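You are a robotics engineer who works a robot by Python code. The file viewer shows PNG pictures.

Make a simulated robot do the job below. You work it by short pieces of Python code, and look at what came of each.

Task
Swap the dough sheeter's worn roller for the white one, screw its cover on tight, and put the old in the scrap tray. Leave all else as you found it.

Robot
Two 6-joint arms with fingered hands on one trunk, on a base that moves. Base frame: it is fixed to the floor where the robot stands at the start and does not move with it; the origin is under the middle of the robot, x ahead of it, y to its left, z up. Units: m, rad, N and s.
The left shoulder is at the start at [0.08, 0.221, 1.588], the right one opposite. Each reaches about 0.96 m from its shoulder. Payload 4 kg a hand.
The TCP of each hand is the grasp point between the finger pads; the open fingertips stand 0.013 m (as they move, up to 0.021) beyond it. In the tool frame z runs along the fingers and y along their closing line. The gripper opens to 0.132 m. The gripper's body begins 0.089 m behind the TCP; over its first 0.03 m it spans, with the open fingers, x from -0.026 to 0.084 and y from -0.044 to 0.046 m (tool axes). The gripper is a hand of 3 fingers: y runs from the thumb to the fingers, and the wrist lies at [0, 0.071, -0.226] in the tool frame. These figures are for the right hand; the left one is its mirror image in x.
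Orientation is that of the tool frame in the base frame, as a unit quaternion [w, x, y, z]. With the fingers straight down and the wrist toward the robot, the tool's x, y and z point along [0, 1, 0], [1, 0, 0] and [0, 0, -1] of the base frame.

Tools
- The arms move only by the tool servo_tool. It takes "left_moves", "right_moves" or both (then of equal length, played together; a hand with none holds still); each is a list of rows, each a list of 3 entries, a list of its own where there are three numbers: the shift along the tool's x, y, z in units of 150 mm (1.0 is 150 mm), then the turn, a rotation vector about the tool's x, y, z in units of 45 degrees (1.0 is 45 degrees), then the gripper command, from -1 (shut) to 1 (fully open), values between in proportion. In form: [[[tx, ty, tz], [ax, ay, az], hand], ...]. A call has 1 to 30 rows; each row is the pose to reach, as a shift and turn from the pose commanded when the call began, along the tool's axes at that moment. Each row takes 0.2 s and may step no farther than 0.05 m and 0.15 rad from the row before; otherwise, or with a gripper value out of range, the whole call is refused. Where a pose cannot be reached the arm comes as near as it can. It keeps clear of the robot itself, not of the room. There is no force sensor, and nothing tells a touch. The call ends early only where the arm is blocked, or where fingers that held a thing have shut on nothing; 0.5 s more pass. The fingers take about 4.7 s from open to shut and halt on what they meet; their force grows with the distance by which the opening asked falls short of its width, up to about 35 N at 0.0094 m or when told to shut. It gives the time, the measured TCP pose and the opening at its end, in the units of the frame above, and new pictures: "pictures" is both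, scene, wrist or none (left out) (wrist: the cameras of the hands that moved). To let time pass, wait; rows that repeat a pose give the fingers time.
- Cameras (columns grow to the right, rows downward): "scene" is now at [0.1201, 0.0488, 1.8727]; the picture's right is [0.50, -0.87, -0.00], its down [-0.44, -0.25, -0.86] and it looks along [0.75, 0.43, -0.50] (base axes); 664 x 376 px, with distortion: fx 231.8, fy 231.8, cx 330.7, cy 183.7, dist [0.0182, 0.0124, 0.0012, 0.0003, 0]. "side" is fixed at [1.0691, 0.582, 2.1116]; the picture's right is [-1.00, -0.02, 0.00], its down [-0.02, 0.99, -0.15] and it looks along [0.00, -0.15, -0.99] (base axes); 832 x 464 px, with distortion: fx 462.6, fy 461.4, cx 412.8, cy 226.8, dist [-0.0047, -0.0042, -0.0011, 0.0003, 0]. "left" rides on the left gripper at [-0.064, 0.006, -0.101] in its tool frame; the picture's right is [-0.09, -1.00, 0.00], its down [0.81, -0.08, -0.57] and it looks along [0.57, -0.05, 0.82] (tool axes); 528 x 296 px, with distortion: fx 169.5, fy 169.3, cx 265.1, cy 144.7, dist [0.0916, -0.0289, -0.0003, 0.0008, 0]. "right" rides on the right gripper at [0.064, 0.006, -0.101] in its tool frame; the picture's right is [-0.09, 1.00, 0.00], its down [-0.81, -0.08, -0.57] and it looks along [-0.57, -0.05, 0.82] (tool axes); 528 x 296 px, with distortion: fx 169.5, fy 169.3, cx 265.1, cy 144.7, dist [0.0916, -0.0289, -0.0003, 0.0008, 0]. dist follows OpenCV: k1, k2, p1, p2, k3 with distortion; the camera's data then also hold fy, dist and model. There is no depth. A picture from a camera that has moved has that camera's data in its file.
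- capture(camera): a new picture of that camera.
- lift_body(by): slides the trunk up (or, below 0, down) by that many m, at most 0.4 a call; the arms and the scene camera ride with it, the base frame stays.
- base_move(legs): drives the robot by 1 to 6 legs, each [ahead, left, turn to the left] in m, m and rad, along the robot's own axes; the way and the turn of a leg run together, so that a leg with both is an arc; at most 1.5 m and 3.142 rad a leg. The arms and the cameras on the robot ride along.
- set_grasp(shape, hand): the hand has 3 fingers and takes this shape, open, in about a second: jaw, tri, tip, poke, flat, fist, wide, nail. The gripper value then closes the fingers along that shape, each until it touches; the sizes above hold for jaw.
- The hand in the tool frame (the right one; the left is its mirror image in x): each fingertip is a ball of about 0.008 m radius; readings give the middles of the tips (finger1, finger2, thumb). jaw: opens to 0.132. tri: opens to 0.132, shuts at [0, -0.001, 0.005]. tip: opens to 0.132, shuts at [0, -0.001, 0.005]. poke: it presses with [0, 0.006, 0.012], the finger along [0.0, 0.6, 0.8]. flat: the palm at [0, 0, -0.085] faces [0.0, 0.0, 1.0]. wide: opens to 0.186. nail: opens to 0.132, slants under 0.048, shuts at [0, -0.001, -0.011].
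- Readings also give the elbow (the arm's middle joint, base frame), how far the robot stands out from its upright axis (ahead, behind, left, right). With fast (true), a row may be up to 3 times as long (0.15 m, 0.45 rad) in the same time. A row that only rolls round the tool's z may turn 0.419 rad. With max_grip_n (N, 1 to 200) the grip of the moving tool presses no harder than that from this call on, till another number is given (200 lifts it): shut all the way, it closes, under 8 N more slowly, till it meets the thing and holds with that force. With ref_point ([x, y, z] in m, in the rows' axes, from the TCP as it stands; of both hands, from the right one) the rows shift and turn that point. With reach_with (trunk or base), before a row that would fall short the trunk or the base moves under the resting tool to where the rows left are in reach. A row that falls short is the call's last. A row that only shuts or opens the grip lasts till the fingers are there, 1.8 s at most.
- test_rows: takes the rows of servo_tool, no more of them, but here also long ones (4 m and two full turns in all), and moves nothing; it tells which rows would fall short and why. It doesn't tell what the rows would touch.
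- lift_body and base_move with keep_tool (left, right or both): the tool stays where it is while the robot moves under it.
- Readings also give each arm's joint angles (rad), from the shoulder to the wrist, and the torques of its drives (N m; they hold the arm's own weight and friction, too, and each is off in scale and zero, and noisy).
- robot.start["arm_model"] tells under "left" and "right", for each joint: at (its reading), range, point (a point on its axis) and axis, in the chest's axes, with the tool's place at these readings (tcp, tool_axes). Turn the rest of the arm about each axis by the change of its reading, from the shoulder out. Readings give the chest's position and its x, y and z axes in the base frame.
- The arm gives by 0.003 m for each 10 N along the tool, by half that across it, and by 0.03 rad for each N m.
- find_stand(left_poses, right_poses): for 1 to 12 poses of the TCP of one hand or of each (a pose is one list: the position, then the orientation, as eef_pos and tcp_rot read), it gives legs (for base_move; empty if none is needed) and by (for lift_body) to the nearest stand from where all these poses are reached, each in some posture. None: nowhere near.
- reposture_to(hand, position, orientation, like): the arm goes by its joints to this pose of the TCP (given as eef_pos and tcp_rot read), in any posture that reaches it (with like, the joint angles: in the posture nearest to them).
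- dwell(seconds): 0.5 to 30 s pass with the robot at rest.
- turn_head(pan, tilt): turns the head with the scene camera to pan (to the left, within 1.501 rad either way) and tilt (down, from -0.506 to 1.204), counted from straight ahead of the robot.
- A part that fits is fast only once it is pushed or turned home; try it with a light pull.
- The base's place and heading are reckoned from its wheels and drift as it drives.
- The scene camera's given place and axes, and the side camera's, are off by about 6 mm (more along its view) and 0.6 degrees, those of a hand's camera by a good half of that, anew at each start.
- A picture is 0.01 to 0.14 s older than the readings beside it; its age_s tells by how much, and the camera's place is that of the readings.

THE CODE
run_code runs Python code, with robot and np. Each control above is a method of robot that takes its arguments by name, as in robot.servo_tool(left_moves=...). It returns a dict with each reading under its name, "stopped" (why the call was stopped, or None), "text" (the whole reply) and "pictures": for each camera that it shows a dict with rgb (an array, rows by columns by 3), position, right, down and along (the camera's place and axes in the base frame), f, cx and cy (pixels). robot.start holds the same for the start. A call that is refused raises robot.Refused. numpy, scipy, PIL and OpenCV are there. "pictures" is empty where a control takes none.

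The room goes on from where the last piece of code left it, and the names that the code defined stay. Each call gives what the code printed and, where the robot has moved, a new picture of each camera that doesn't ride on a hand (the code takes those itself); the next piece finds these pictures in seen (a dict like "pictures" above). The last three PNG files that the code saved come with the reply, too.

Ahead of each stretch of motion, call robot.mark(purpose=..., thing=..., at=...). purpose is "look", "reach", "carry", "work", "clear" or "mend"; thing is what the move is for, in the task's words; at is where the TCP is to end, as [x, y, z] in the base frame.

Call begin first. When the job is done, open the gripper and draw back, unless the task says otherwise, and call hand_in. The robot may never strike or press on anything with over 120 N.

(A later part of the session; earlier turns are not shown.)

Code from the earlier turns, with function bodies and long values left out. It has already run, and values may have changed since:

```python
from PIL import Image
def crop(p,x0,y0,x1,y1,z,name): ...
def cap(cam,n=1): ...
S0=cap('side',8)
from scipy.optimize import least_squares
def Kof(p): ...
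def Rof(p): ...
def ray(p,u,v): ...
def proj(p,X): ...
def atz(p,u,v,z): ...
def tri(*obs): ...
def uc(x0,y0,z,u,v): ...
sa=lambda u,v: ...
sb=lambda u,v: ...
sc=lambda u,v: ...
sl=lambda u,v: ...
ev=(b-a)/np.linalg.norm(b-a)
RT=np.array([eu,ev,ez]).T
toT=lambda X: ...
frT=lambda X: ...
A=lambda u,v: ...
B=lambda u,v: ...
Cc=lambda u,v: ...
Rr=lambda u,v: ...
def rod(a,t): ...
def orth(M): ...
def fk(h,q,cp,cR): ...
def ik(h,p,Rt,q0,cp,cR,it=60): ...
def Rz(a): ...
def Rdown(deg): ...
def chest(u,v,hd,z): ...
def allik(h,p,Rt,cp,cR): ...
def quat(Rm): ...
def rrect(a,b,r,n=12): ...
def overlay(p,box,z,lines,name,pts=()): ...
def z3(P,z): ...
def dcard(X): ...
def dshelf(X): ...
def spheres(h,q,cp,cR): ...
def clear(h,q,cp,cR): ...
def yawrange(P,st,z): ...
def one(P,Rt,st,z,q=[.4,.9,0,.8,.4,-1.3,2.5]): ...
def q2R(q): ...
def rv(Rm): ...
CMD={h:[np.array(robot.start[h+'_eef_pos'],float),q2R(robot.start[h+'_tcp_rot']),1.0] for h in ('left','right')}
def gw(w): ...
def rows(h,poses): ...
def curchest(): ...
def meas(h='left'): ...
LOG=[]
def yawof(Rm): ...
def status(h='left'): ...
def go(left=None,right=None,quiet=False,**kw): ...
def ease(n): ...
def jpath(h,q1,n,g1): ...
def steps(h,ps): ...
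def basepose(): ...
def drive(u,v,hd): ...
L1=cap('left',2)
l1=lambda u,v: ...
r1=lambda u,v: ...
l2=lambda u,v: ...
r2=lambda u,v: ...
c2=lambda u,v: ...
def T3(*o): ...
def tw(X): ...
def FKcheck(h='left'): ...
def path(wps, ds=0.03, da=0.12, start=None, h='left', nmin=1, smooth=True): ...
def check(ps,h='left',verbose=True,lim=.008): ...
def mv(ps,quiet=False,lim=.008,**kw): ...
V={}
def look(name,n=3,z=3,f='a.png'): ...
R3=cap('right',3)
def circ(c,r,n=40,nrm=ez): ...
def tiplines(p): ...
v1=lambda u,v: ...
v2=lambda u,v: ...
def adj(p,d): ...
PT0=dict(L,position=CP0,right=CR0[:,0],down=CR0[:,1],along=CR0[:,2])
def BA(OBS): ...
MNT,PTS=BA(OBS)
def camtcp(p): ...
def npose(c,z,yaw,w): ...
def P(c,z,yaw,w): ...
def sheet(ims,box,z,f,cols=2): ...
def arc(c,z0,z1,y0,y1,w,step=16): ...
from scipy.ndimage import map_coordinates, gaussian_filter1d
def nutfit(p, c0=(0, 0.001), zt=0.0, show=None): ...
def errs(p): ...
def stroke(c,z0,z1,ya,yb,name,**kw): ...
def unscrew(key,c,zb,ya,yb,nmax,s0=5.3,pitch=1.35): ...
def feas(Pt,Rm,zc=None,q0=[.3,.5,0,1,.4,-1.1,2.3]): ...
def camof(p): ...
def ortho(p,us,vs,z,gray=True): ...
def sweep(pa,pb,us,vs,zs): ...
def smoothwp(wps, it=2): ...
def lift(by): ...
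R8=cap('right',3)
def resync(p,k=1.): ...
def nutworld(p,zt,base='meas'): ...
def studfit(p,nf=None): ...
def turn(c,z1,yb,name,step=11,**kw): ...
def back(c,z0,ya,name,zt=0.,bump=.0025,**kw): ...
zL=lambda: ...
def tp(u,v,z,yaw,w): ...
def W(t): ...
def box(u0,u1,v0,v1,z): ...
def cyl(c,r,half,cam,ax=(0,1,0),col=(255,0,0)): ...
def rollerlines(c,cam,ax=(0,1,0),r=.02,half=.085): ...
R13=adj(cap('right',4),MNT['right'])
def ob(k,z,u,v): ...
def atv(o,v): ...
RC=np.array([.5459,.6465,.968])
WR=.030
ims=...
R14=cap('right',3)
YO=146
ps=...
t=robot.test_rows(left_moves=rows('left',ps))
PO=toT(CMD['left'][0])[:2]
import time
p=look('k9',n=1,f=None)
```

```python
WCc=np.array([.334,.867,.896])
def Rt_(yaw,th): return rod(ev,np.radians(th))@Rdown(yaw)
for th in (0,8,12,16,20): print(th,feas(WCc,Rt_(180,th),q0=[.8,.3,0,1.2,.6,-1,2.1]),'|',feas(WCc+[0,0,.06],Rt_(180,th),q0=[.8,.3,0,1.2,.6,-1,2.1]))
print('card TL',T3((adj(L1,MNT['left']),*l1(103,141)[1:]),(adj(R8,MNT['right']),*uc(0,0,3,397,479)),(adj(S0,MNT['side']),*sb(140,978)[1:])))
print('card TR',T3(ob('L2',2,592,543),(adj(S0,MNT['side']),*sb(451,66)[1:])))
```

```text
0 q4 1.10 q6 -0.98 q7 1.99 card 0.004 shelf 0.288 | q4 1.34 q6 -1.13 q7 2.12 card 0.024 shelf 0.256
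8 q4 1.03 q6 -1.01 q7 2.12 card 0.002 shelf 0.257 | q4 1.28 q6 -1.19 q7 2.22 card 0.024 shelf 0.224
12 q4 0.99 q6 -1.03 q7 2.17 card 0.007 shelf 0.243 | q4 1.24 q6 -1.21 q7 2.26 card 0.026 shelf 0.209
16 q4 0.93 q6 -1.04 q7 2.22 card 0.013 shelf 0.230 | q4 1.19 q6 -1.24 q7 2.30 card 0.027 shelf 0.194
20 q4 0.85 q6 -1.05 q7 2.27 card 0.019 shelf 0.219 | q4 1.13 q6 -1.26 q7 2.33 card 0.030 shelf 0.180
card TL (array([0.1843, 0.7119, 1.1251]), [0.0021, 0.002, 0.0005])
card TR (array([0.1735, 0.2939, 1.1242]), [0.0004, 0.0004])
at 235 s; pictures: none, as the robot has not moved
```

```python
CARD=dict(b=np.array([.028,.86]),t=np.array([.184,1.126]),v=(.29,.713))
for dv in (0,.02,.03):
    print(dv,[(th,feas(WCc+[0,dv,.002],Rt_(180,th),q0=[.8,.3,0,1.2,.6,-1,2.1]).split('card')[1][:7]) for th in (-16,-8,0,8,16)])
def armlines(r,cam):
    cp=np.array(r['chest position']); cR=orth(np.array(r['chest axes']).T); q=r['left_joint angles']
    cp=cp+.6*(np.array(r['left_eef_pos'])-fk('left',q,cp,cR)[0]); C,rr=spheres('left',q,cp,cR)
    return [(circ(c,a,nrm=c-cam['position']),(255,0,0)) for c,a in list(zip(C,rr))[7:42:2]]
rr8=[r for r,c in LOG if r['clock']==104.2][0]; rr3=[r for r,c in LOG if r['clock']==12.8][0]
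c=adj(R8,MNT['right']); i1=overlay(c,(0,20,280,140),5,armlines(rr8,c),'t.png')
c=adj(R3,MNT['right']); i2=overlay(c,(0,40,280,210),5,armlines(rr3,c),'t.png')
Image.fromarray(np.vstack([i1,i2])).save('a.png')
```

```text
0 [(-16, ' 0.029 '), (-8, ' 0.019 '), (0, ' 0.011 '), (8, ' 0.008 '), (16, ' 0.017 ')]
0.02 [(-16, ' 0.036 '), (-8, ' 0.025 '), (0, ' 0.018 '), (8, ' 0.019 '), (16, ' 0.026 ')]
0.03 [(-16, ' 0.038 '), (-8, ' 0.029 '), (0, ' 0.023 '), (8, ' 0.025 '), (16, ' 0.032 ')]
at 235 s; pictures: t.png, a.png
```

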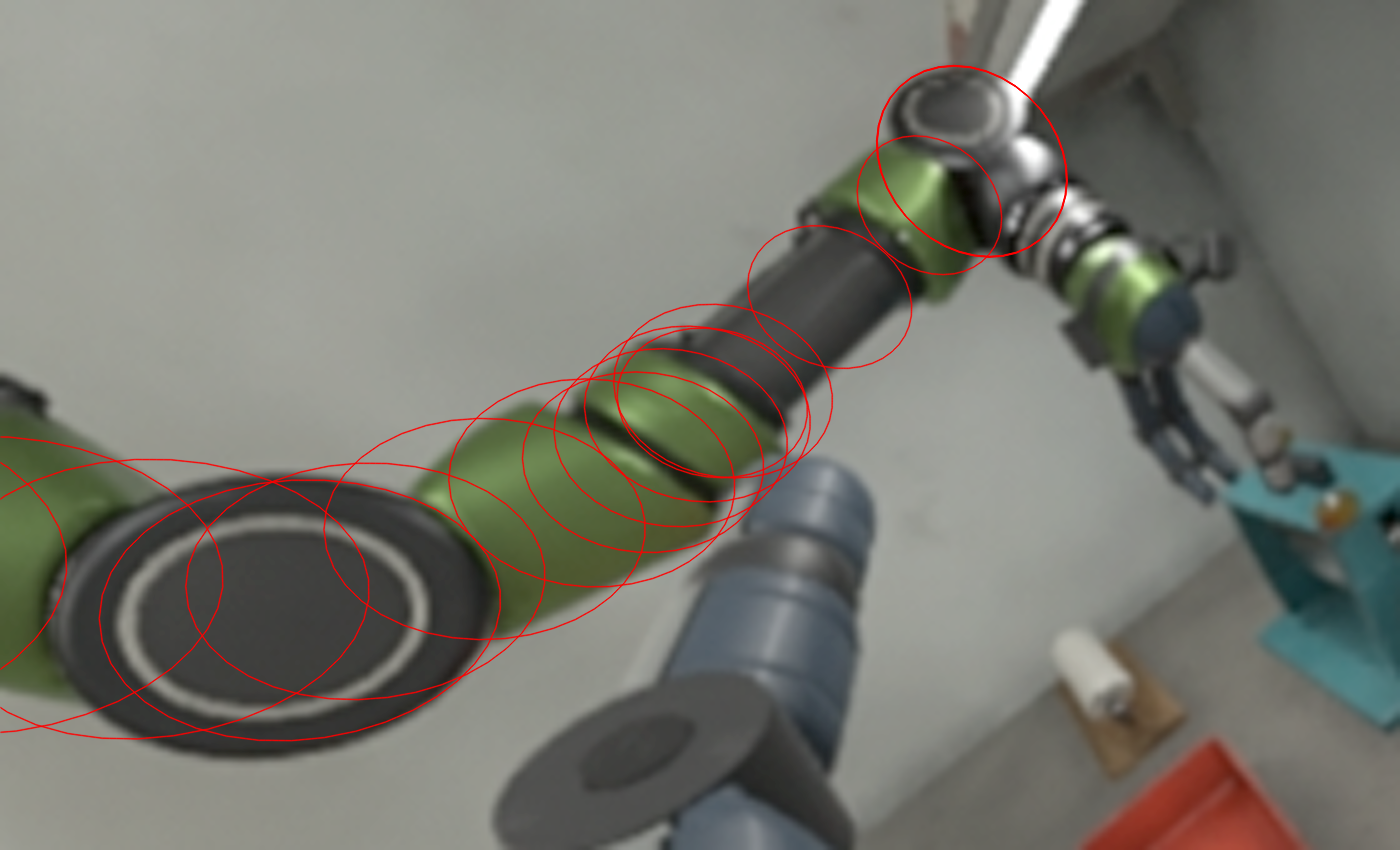

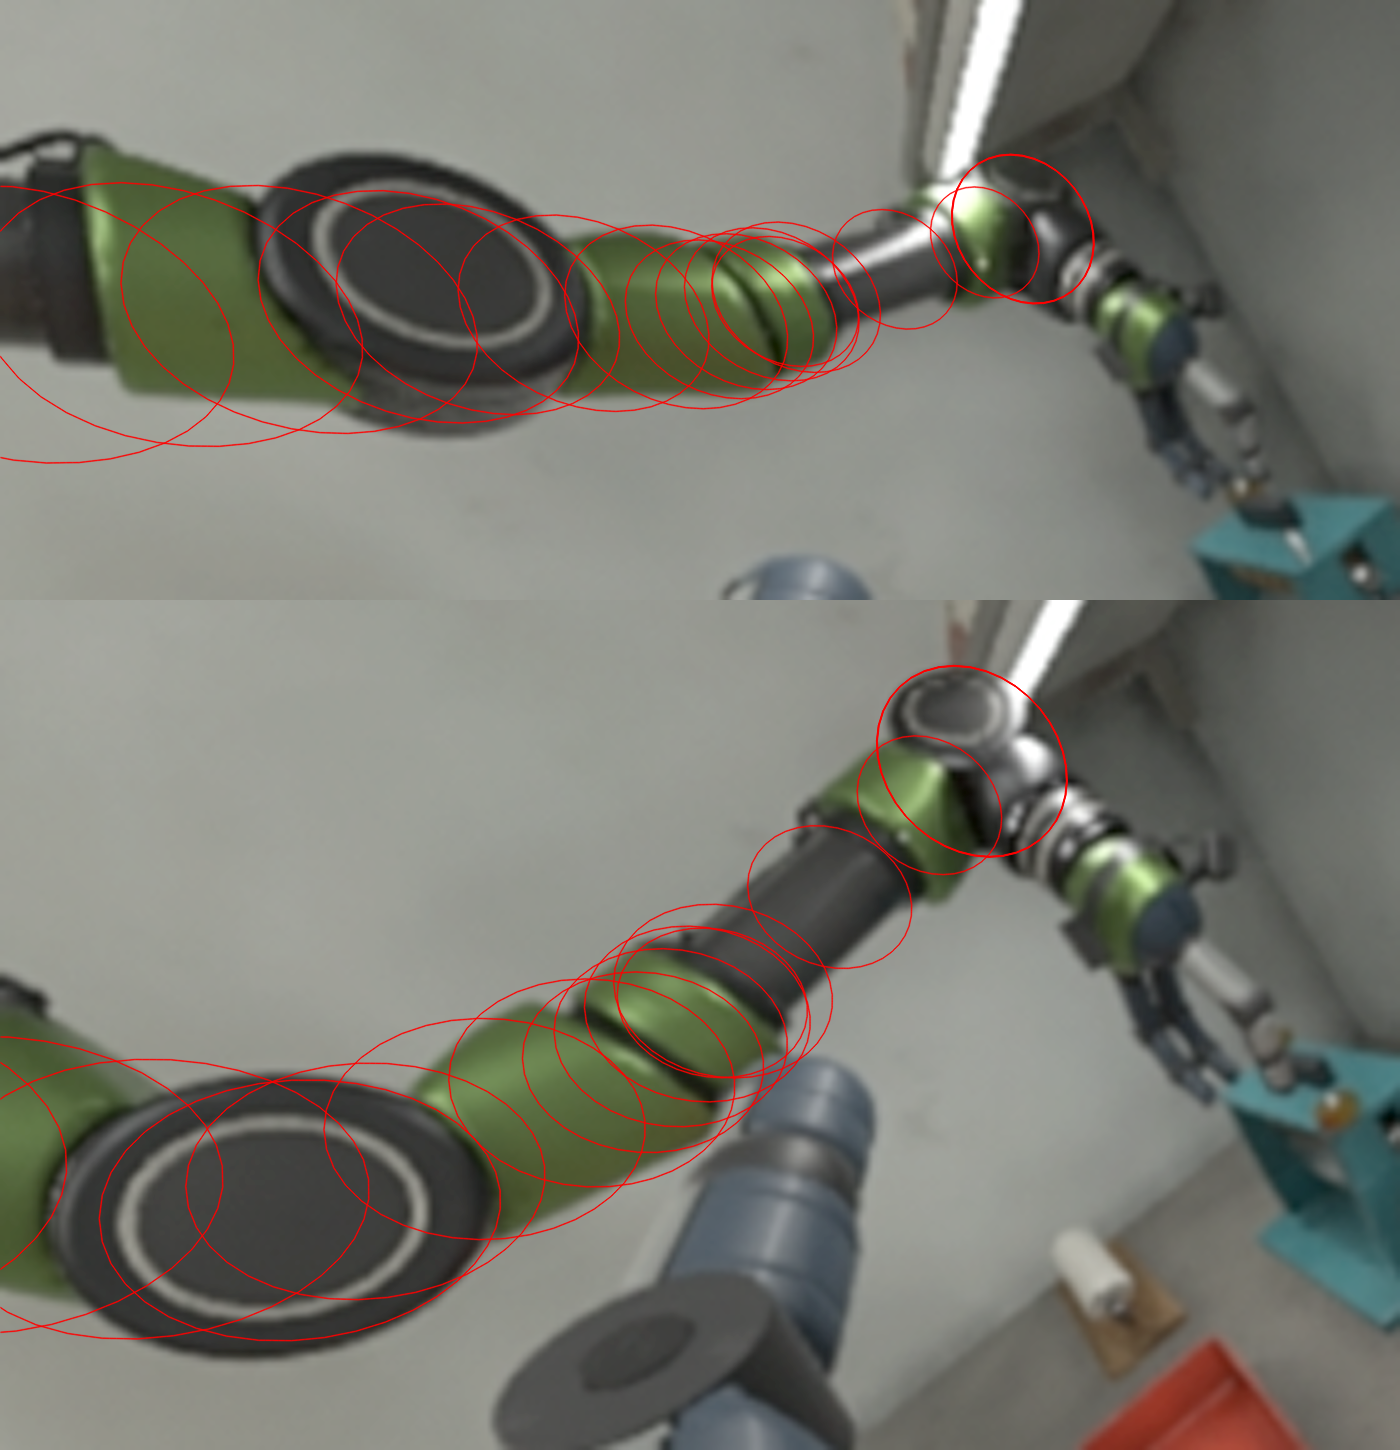

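```python
TH=-12; RW=Rt_(180,TH); zW=RT.T@RW[:,2]
robot.mark(purpose='reach',thing="white roller",at=frT(WCc).tolist())
ps=[W(tp(*PO,.883,YO,.064))]
ps+=path(smoothwp([tp(*PO,.885,YO,.064),tp(*PO,.97,YO,.064),tp(.50,.40,1.065,152,.064),tp(.46,.65,1.075,175,.064),([.32,.867,1.06],RW,gw(.064)),(WCc-zW*.05,RW,gw(.064))])[2:],ds=.038,start=ps[0])
mv(ps); p=look('w1',f=None); print(errs(p))
overlay(camof(p),(150,0,380,250),4,rollerlines(WCc,camof(p),r=.022,half=.086),'a.png');
```

```text
n 25 ikerr 0.0001 card 0.041 shelf 0.059 qend [ 1.12  0.13  0.    1.35  0.85 -1.06  1.88] q4min 0.54 q6min -1.26 q7max 2.89
left t 241.6 stop None T [0.3199 0.8656 0.9473] yaw 180.2 err mm [-3.8 -1.4  2.4] deg [-0.02  0.01  0.15] w 0.0632 chest z 1.5878
   q [ 1.122  0.117  0.     1.374  0.852 -1.07   1.885] tau [-1.41 11.23  0.18  6.97  0.35  0.21 -0.03]
[-4.2 -1.4  2. ]
at 242 s; pictures: scene, side, a.png
```

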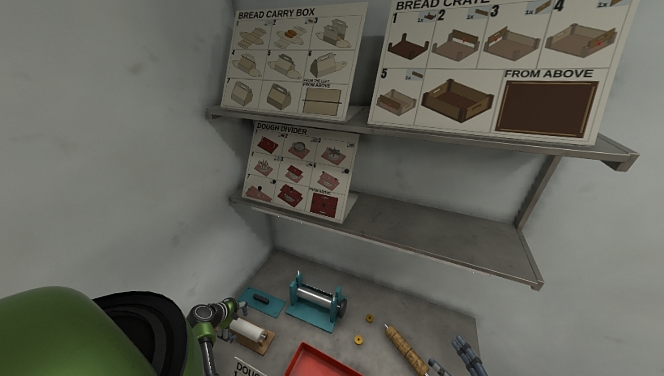

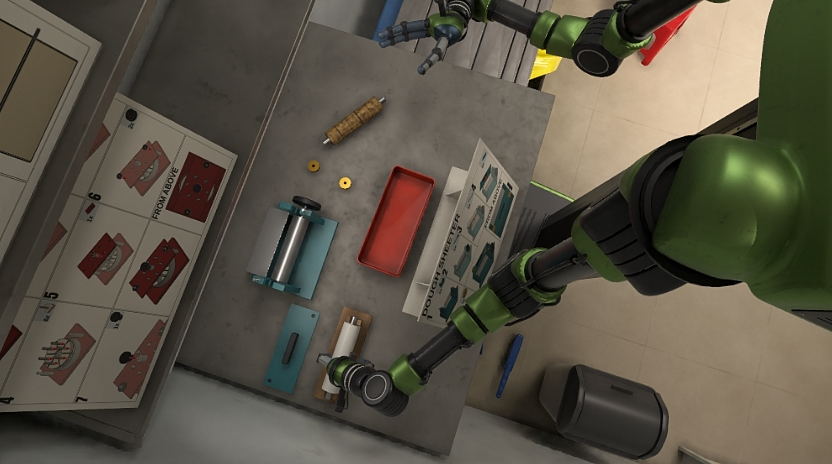

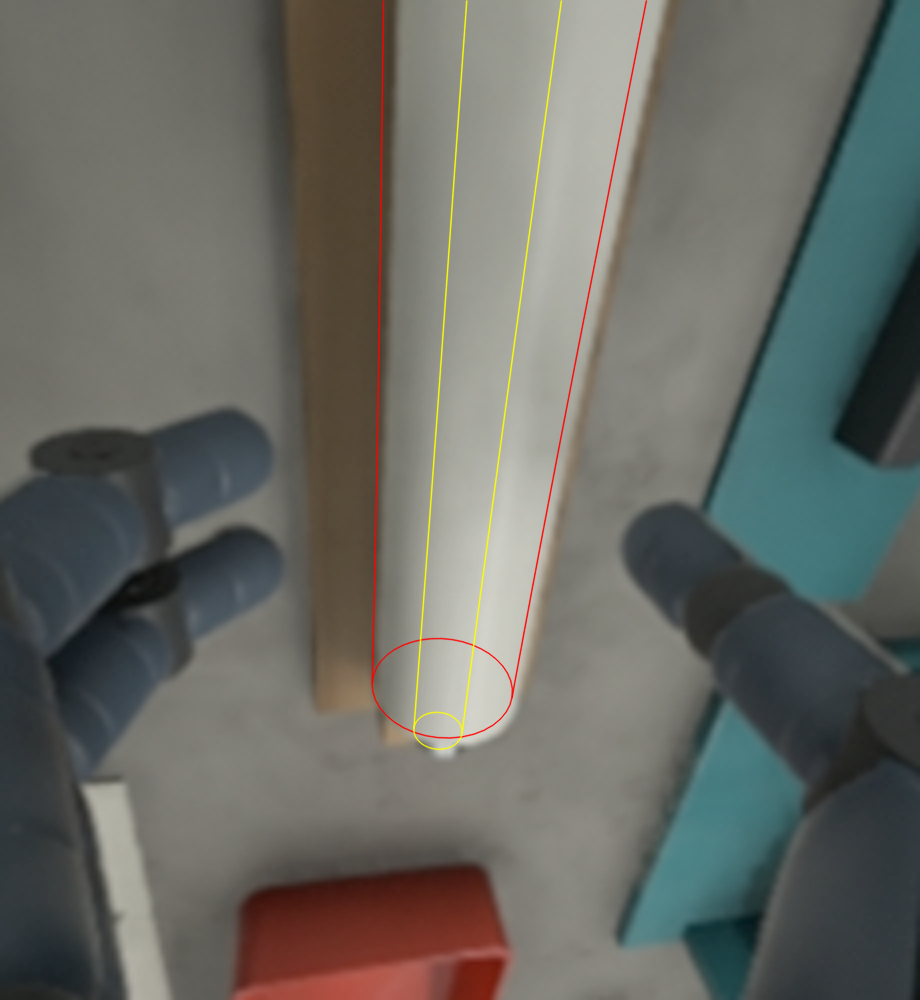

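```python
resync(V['w1']); WCc=np.array([.3362,.8665,.8978]); G=WCc-zW*.002
mv(path([(G,RW,gw(.06))],ds=.012)+[W((G,RW,gw(WR)))],max_grip_n=25)
p=look('w2',f=None); print(errs(p),p['tips'])
robot.mark(purpose='carry',thing="white roller",at=frT([RC[0],RC[1],.97]).tolist())
ps=path(smoothwp([(G+[0,0,.07],RW,gw(WR)),([.38,.83,1.06],Rt_(180,-6),gw(WR)),tp(.50,.68,1.068,180,WR),tp(RC[0],RC[1],1.055,180,WR)]),ds=.026)
mv(ps); p=look('w3',f=None); print(errs(p),p['tips'])
sheet([V['k4'],V['w2'],V['w3']],(200,0,340,260),4,'a.png',3)
S4=cap('side',4); R15=cap('right',3); sheet([R15],(215,80,325,190),9,'b.png',1)
```

```text
n 7 ikerr 0.0001 card 0.024 shelf 0.307 qend [ 1.09  0.19  0.    1.14  0.92 -0.95  1.76] q4min 1.14 q6min -1.06 q7max 1.88
left t 244.8 stop None T [0.3394 0.8684 0.8965] yaw 180.2 err mm [ 3.6  1.9 -3.3] deg [-0.02  0.01  0.15] w 0.0387 chest z 1.5868
   q [ 1.091  0.194  0.     1.124  0.93  -0.935  1.751] tau [-1.03 14.98  0.19  7.67  0.57 -0.01  0.01]
[ 2.5  1.6 -3.1] [[-0.0116  0.0285  0.004 ]
 [ 0.0116  0.0281  0.0052]
 [-0.0002 -0.0265  0.003 ]]
n 17 ikerr 0.0000 card 0.026 shelf 0.023 qend [ 0.39  0.38  0.    1.39  0.19 -1.09  2.85] q4min 1.21 q6min -1.23 q7max 2.85
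left t 249.6 stop None T [0.5467 0.6468 1.0507] yaw 180.2 err mm [ 0.8  0.3 -4.3] deg [-0.2  -0.28  0.25] w 0.0387 chest z 1.5866
   q [ 0.389  0.377  0.     1.377  0.19  -1.072  2.854] tau [-1.46 18.79  0.14  8.33  0.11  0.75 -0.07]
[ 0.8 -0.1 -4.9] [[-0.0121  0.0269  0.0053]
 [ 0.0116  0.0281  0.0052]
 [-0.0002 -0.0265  0.003 ]]
at 250 s; pictures: scene, side, a.png, b.png
```

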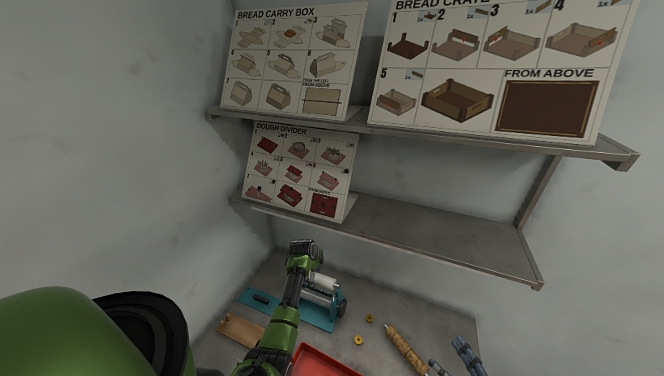

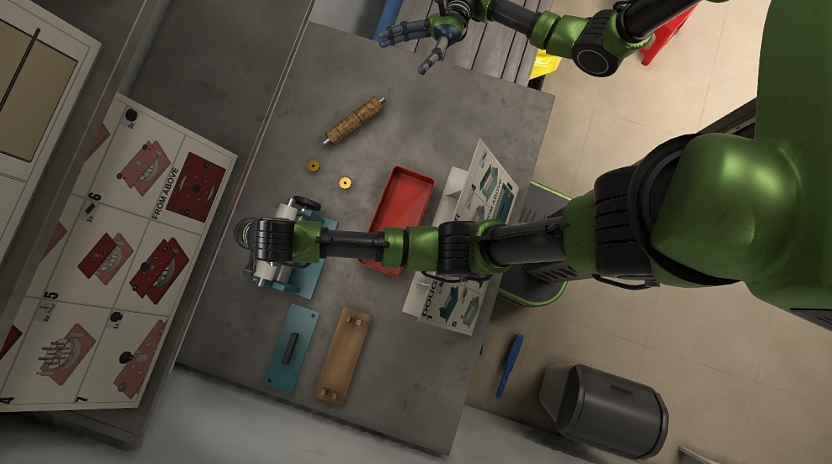

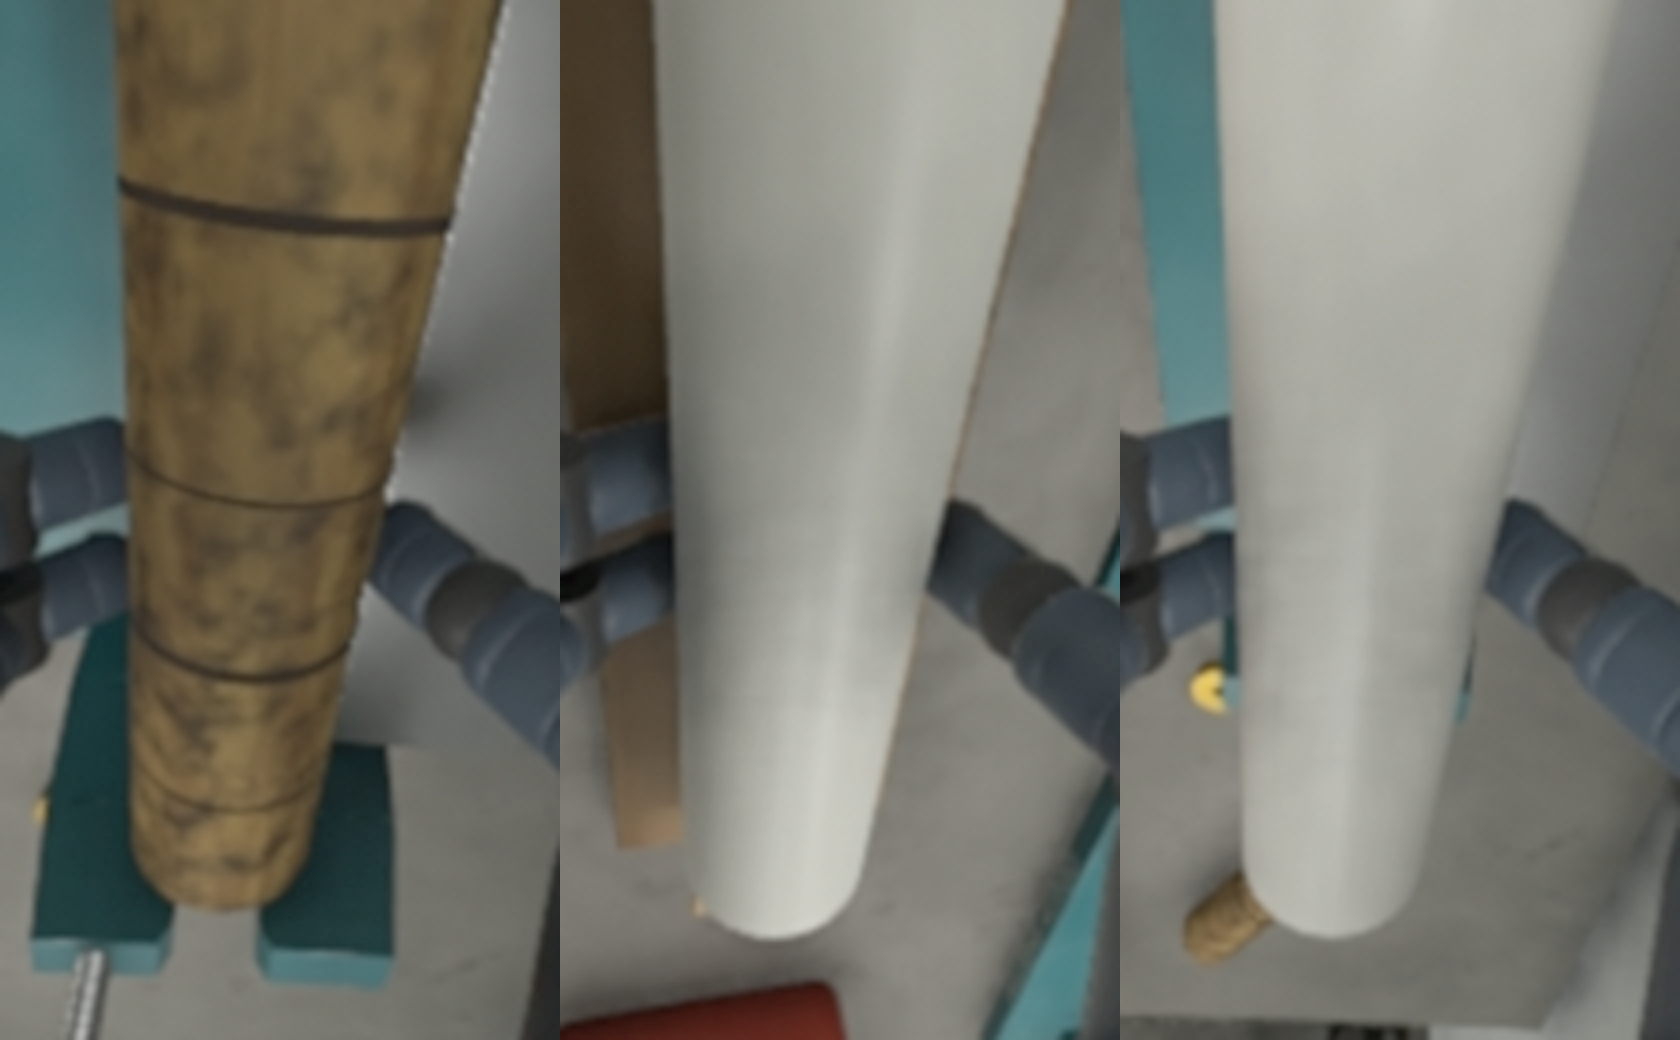

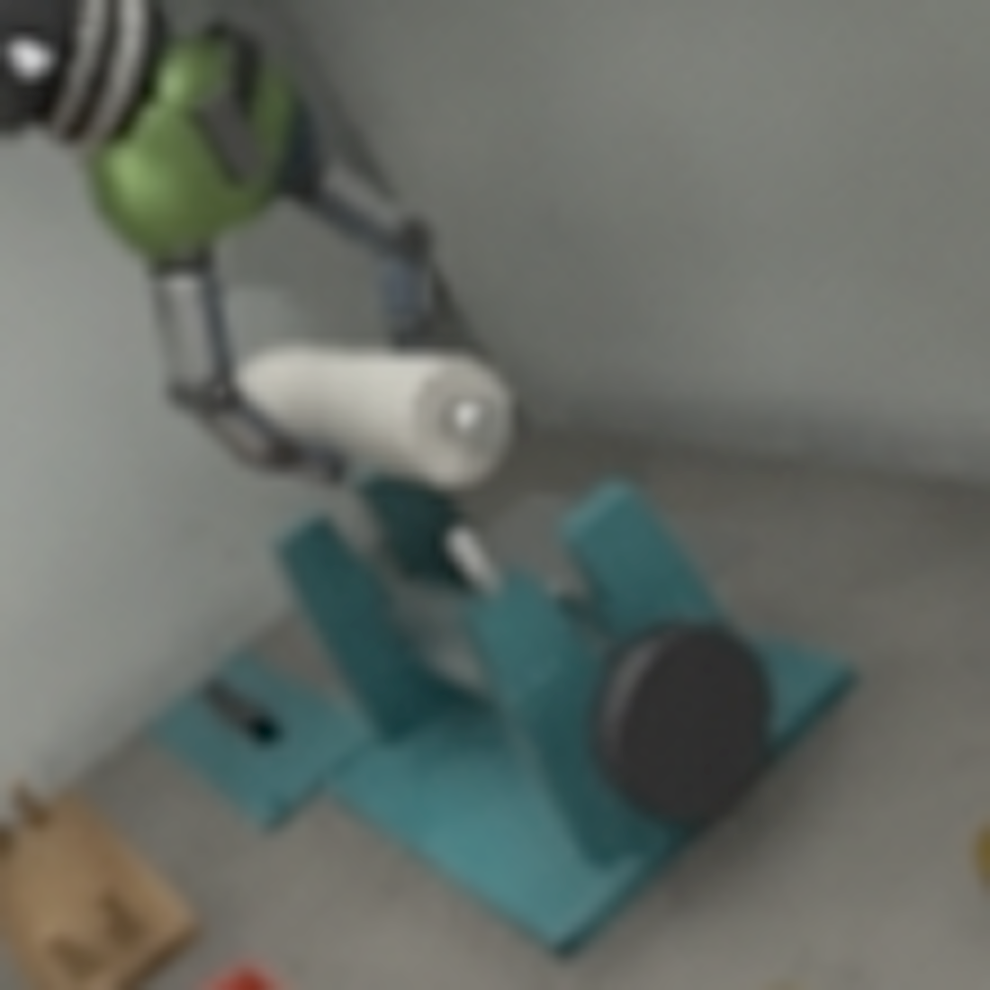

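```python
PTL=adj(PT0,MNT['left'])
def cylpts(x,r):
    # x: y,z at tool x=0, yaw, pitch, x of far end -> silhouette points (tool frame)
    a=np.array([1,x[2],x[3]]); a/=np.linalg.norm(a); c=np.array([0,x[0],x[1]]); d=PTL['position']-c; d-=a*(d@a); D=np.linalg.norm(d); d/=D; n=np.cross(a,d); k=r/D
    segs=[np.array([c+a*t+r*(k*d+s*np.sqrt(1-k*k)*n) for t in np.linspace(-.07,.075,40)]) for s in (-1,1)]
    segs.append(np.array([c+a*x[4]+r*(np.cos(t)*d+np.sin(t)*n) for t in np.linspace(-1.1,1.1,25)]))
    return segs
def edgefit(p,fun,x0,cam=None,rng=4,its=4,xs=1e-3,prior=None):
    cam=cam or PTL; im=p['rgb'].astype(float); x=np.array(x0,float); tt=np.arange(-rng-2,rng+2.01,.1)
    for it in range(its):
        UV=[proj(cam,s_) for s_ in fun(x)]; N=[]
        for uv in UV:
            g=np.gradient(uv,axis=0); g/=np.linalg.norm(g,axis=1)[:,None]; N.append(np.c_[-g[:,1],g[:,0]])
        UV=np.concatenate(UV); N=np.concatenate(N); Q=UV[:,None]+tt[None,:,None]*N[:,None]
        G=np.sqrt(sum(gaussian_filter1d(map_coordinates(im[...,c],[Q[...,1],Q[...,0]],order=3,mode='nearest'),5,axis=1,order=1)**2 for c in range(3)))
        G[:,:20]=0; G[:,-20:]=0; k=G.argmax(1); E=UV+tt[k][:,None]*N; w=np.clip(G.max(1)/.8,0,1)*(UV[:,1]>2)*(UV[:,1]<im.shape[0]-3)
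        f=lambda x:np.r_[w*((np.concatenate([proj(cam,s_) for s_ in fun(x)])-E)*N).sum(1),[] if prior is None else prior(x)]
        s_=least_squares(f,x,loss='cauchy',f_scale=.3,x_scale=xs); x=s_.x
    return x,np.median(np.abs(s_.fun))
for k,r,z0 in (('k4',.0215,.002),('k4',.022,.004),('w2',.022,-.001),('w3',.022,-.001)):
    x,e=edgefit(V[k],lambda x:cylpts(x,r),[0,z0,0,0,.086]); p=V[k]; t=(camtcp(p)[0]+p['tcp'][0])/2; Rx=orth(camtcp(p)[1]+p['tcp'][1])
    print(k,r,x,round(e,2),'far end',toT(t+Rx@[x[4],x[0]+x[2]*x[4],x[1]+x[3]*x[4]]),'mid',toT(t+Rx@[0,x[0],x[1]]))
for z in (.997,):
    print('left wall',[toT(atz(camof(V['k2']),*uc(200,0,4,u,v),z)) for u,v in [(112,312),(240,326),(350,337),(475,348),(462,405),(365,401),(112,372)]])
    print('right wall',[toT(atz(camof(V['k4']),*uc(200,0,4,u,v),z)) for u,v in [(32,936),(165,941),(267,948),(393,954),(391,985),(33,969)]])
    print('right wall k3',[toT(atz(camof(V['k3']),*uc(200,0,4,u-600,v),z)) for u,v in [(688,774),(790,780),(870,787),(974,793),(971,821),(686,803)]])
```

```text
k4 0.0215 [ 0.0003  0.0004  0.0093 -0.0085  0.0814] 0.18 far end [0.5452 0.5648 0.9704] mid [0.5458 0.6462 0.9694]
k4 0.022 [ 0.0002  0.0027  0.0089 -0.0117  0.084 ] 0.19 far end [0.5454 0.5622 0.9685] mid [0.5459 0.6462 0.9672]
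w2 0.022 [ 0.0015 -0.0023  0.0097 -0.0017  0.0863] 0.1 far end [0.3357 0.7818 0.8987] mid [0.3363 0.8681 0.8986]
w3 0.022 [ 0.0016 -0.0008  0.009   0.0015  0.0894] 0.11 far end [0.5447 0.557  1.0511] mid [0.5451 0.6464 1.0509]
left wall [array([0.508 , 0.7492, 0.997 ]), array([0.5349, 0.7491, 0.997 ]), array([0.5586, 0.749 , 0.997 ]), array([0.5858, 0.7489, 0.997 ]), array([0.5865, 0.7363, 0.997 ]), array([0.5645, 0.7354, 0.997 ]), array([0.5075, 0.7366, 0.997 ])]
right wall [array([0.5074, 0.563 , 0.997 ]), array([0.535 , 0.5626, 0.997 ]), array([0.5568, 0.5615, 0.997 ]), array([0.584 , 0.5619, 0.997 ]), array([0.5862, 0.5487, 0.997 ]), array([0.5065, 0.5494, 0.997 ])]
right wall k3 [array([0.5085, 0.5632, 0.997 ]), array([0.5349, 0.5629, 0.997 ]), array([0.5562, 0.5619, 0.997 ]), array([0.5842, 0.5621, 0.997 ]), array([0.5856, 0.5502, 0.997 ]), array([0.5074, 0.5512, 0.997 ])]
at 250 s; pictures: none, as the robot has not moved
```

```python
resync(V['w3'],.9); GI=np.array([.5476,.648])
mv(path([tp(*GI,1.035,180,WR),tp(*GI,1.006,180,WR)],ds=.01)); p=look('w4',f=None); print(errs(p))
print(edgefit(p,lambda x:cylpts(x,.022),[0,-.002,0,0,.086]))
sheet([V['w3'],V['w4']],(190,0,350,260),4,'a.png'); R16=cap('right',3); sheet([R16],(235,105,315,185),10,'b.png',1)
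S5=cap('side',4); sheet([S5],(240,185,345,305),8,'c.png',1)
```

```text
n 6 ikerr 0.0000 card 0.062 shelf 0.027 qend [ 0.39  0.39  0.    1.24  0.2  -0.95  2.82] q4min 1.24 q6min -1.07 q7max 2.85
left t 251.4 stop None T [0.5493 0.649  1.0072] yaw 180.2 err mm [1.7 1.  1.2] deg [-0.2  -0.28  0.25] w 0.0387 chest z 1.5866
   q [ 0.393  0.382  0.     1.244  0.209 -0.949  2.82 ] tau [-1.23 18.83  0.23  8.39  0.    0.76 -0.01]
[1.4 1.2 1. ]
(array([ 0.001 , -0.0019,  0.0102, -0.0072,  0.0859]), np.float64(0.12473872370434429))
at 251 s; pictures: scene, side, a.png, b.png, c.png
```

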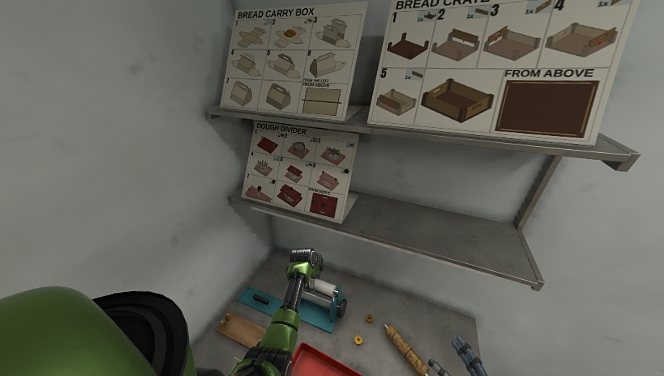

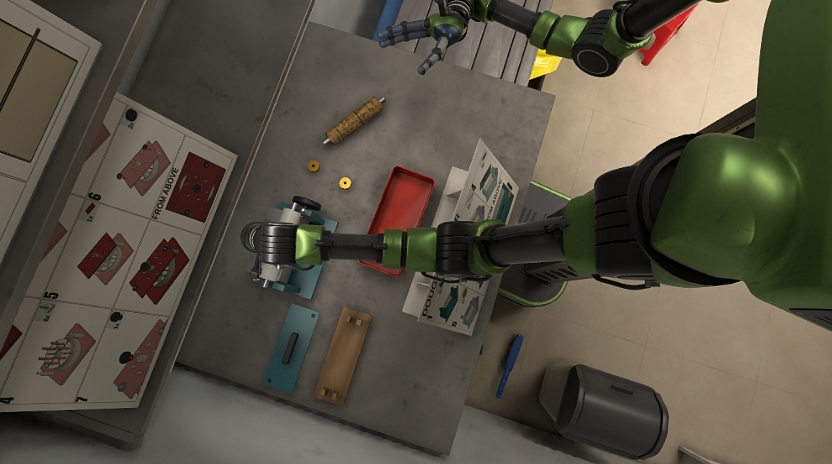

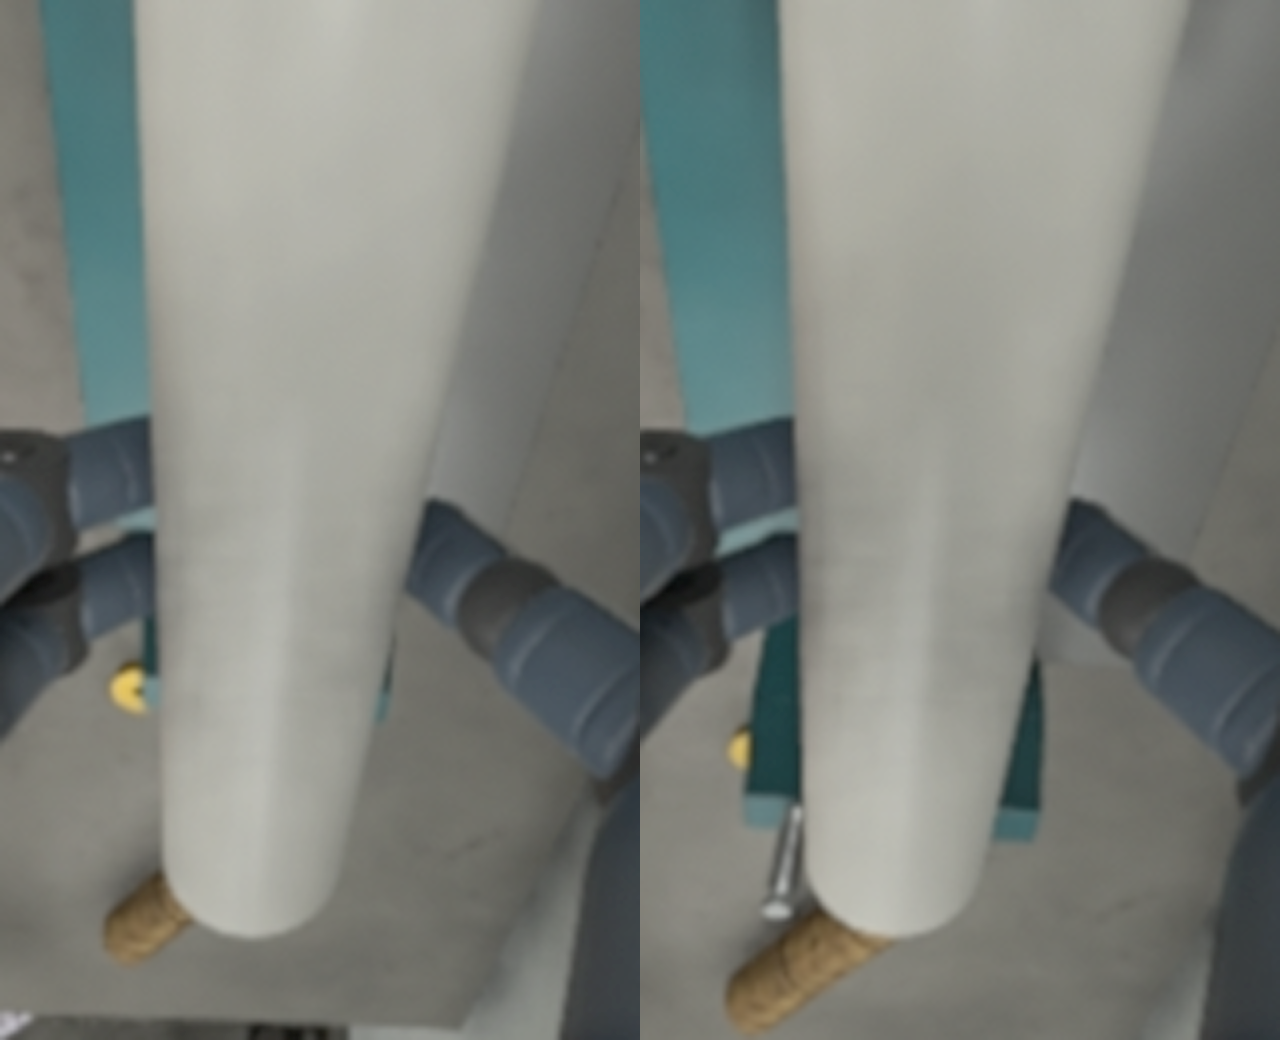

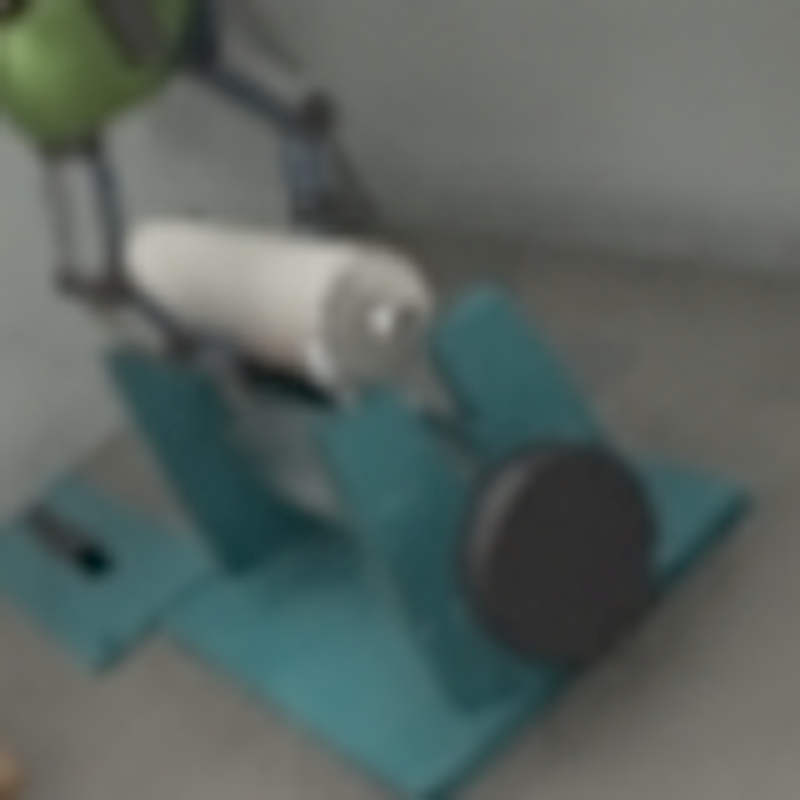

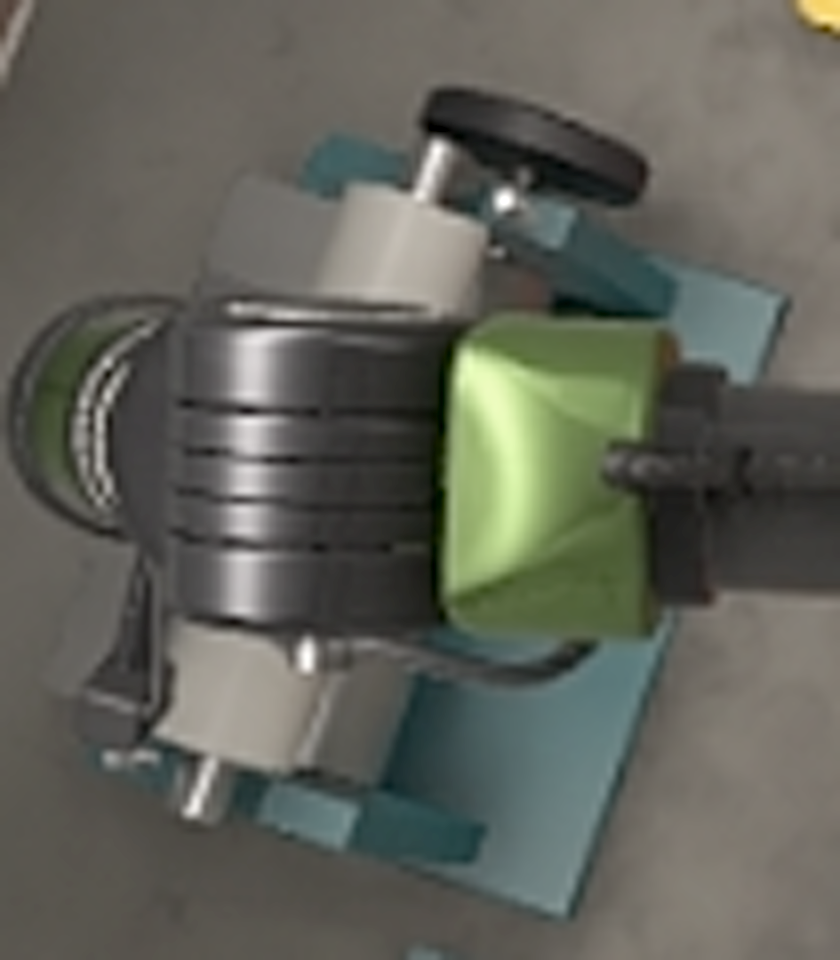

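```python
resync(V['w4'],.9); GI=np.array([.5474,.648])
mv(path([tp(*GI,1.002,180,WR),tp(*GI,.984,180,WR)],ds=.005)); p=look('w5',f=None); print(errs(p))
x,e=edgefit(p,lambda x:cylpts(x,.022),[0,-.002,0,0,.086]); print(x,e)
if errs(p)[2]<2 and abs(x[3])<.025:
    mv(path([tp(*GI,.964,180,WR)],ds=.005)); p=look('w6',f=None); print(errs(p))
    print(edgefit(p,lambda x:cylpts(x,.022),[0,-.002,0,0,.086]))
sheet([V['k4'],V['w5'],p],(200,0,340,270),4,'a.png',3); R17=cap('right',3); sheet([R13,R17],(235,105,315,185),9,'b.png',2)
```

```text
n 6 ikerr 0.0000 card 0.058 shelf 0.058 qend [ 0.39  0.39  0.    1.17  0.22 -0.89  2.8 ] q4min 1.17 q6min -0.95 q7max 2.82
left t 253.0 stop None T [0.547  0.6491 0.9852] yaw 180.2 err mm [-0.4  1.1  1.2] deg [-0.14 -0.18  0.25] w 0.0387 chest z 1.5866
   q [ 0.394  0.384  0.     1.18   0.22  -0.887  2.801] tau [-1.16 19.43  0.07  8.14  0.1   0.66 -0.08]
[-0.5  1.4  1.1]
[ 0.001  -0.002   0.0095 -0.013   0.0853] 0.10937795632145829
n 6 ikerr 0.0000 card 0.055 shelf 0.078 qend [ 0.39  0.4   0.    1.09  0.23 -0.83  2.78] q4min 1.09 q6min -0.88 q7max 2.80
left t 254.5 stop None T [0.5472 0.6475 0.9672] yaw 180.2 err mm [-0.2 -0.5  3.2] deg [-0.2  -0.28  0.25] w 0.0386 chest z 1.5866
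   q [ 0.393  0.391  0.     1.108  0.232 -0.826  2.786] tau [-1.42 17.98  0.22  7.15  0.08  0.4  -0.05]
[0.1 0.3 2.4]
(array([ 0.0006, -0.0021,  0.0102, -0.0103,  0.0855]), np.float64(0.10228466142305406))
at 255 s; pictures: scene, side, a.png, b.png
```

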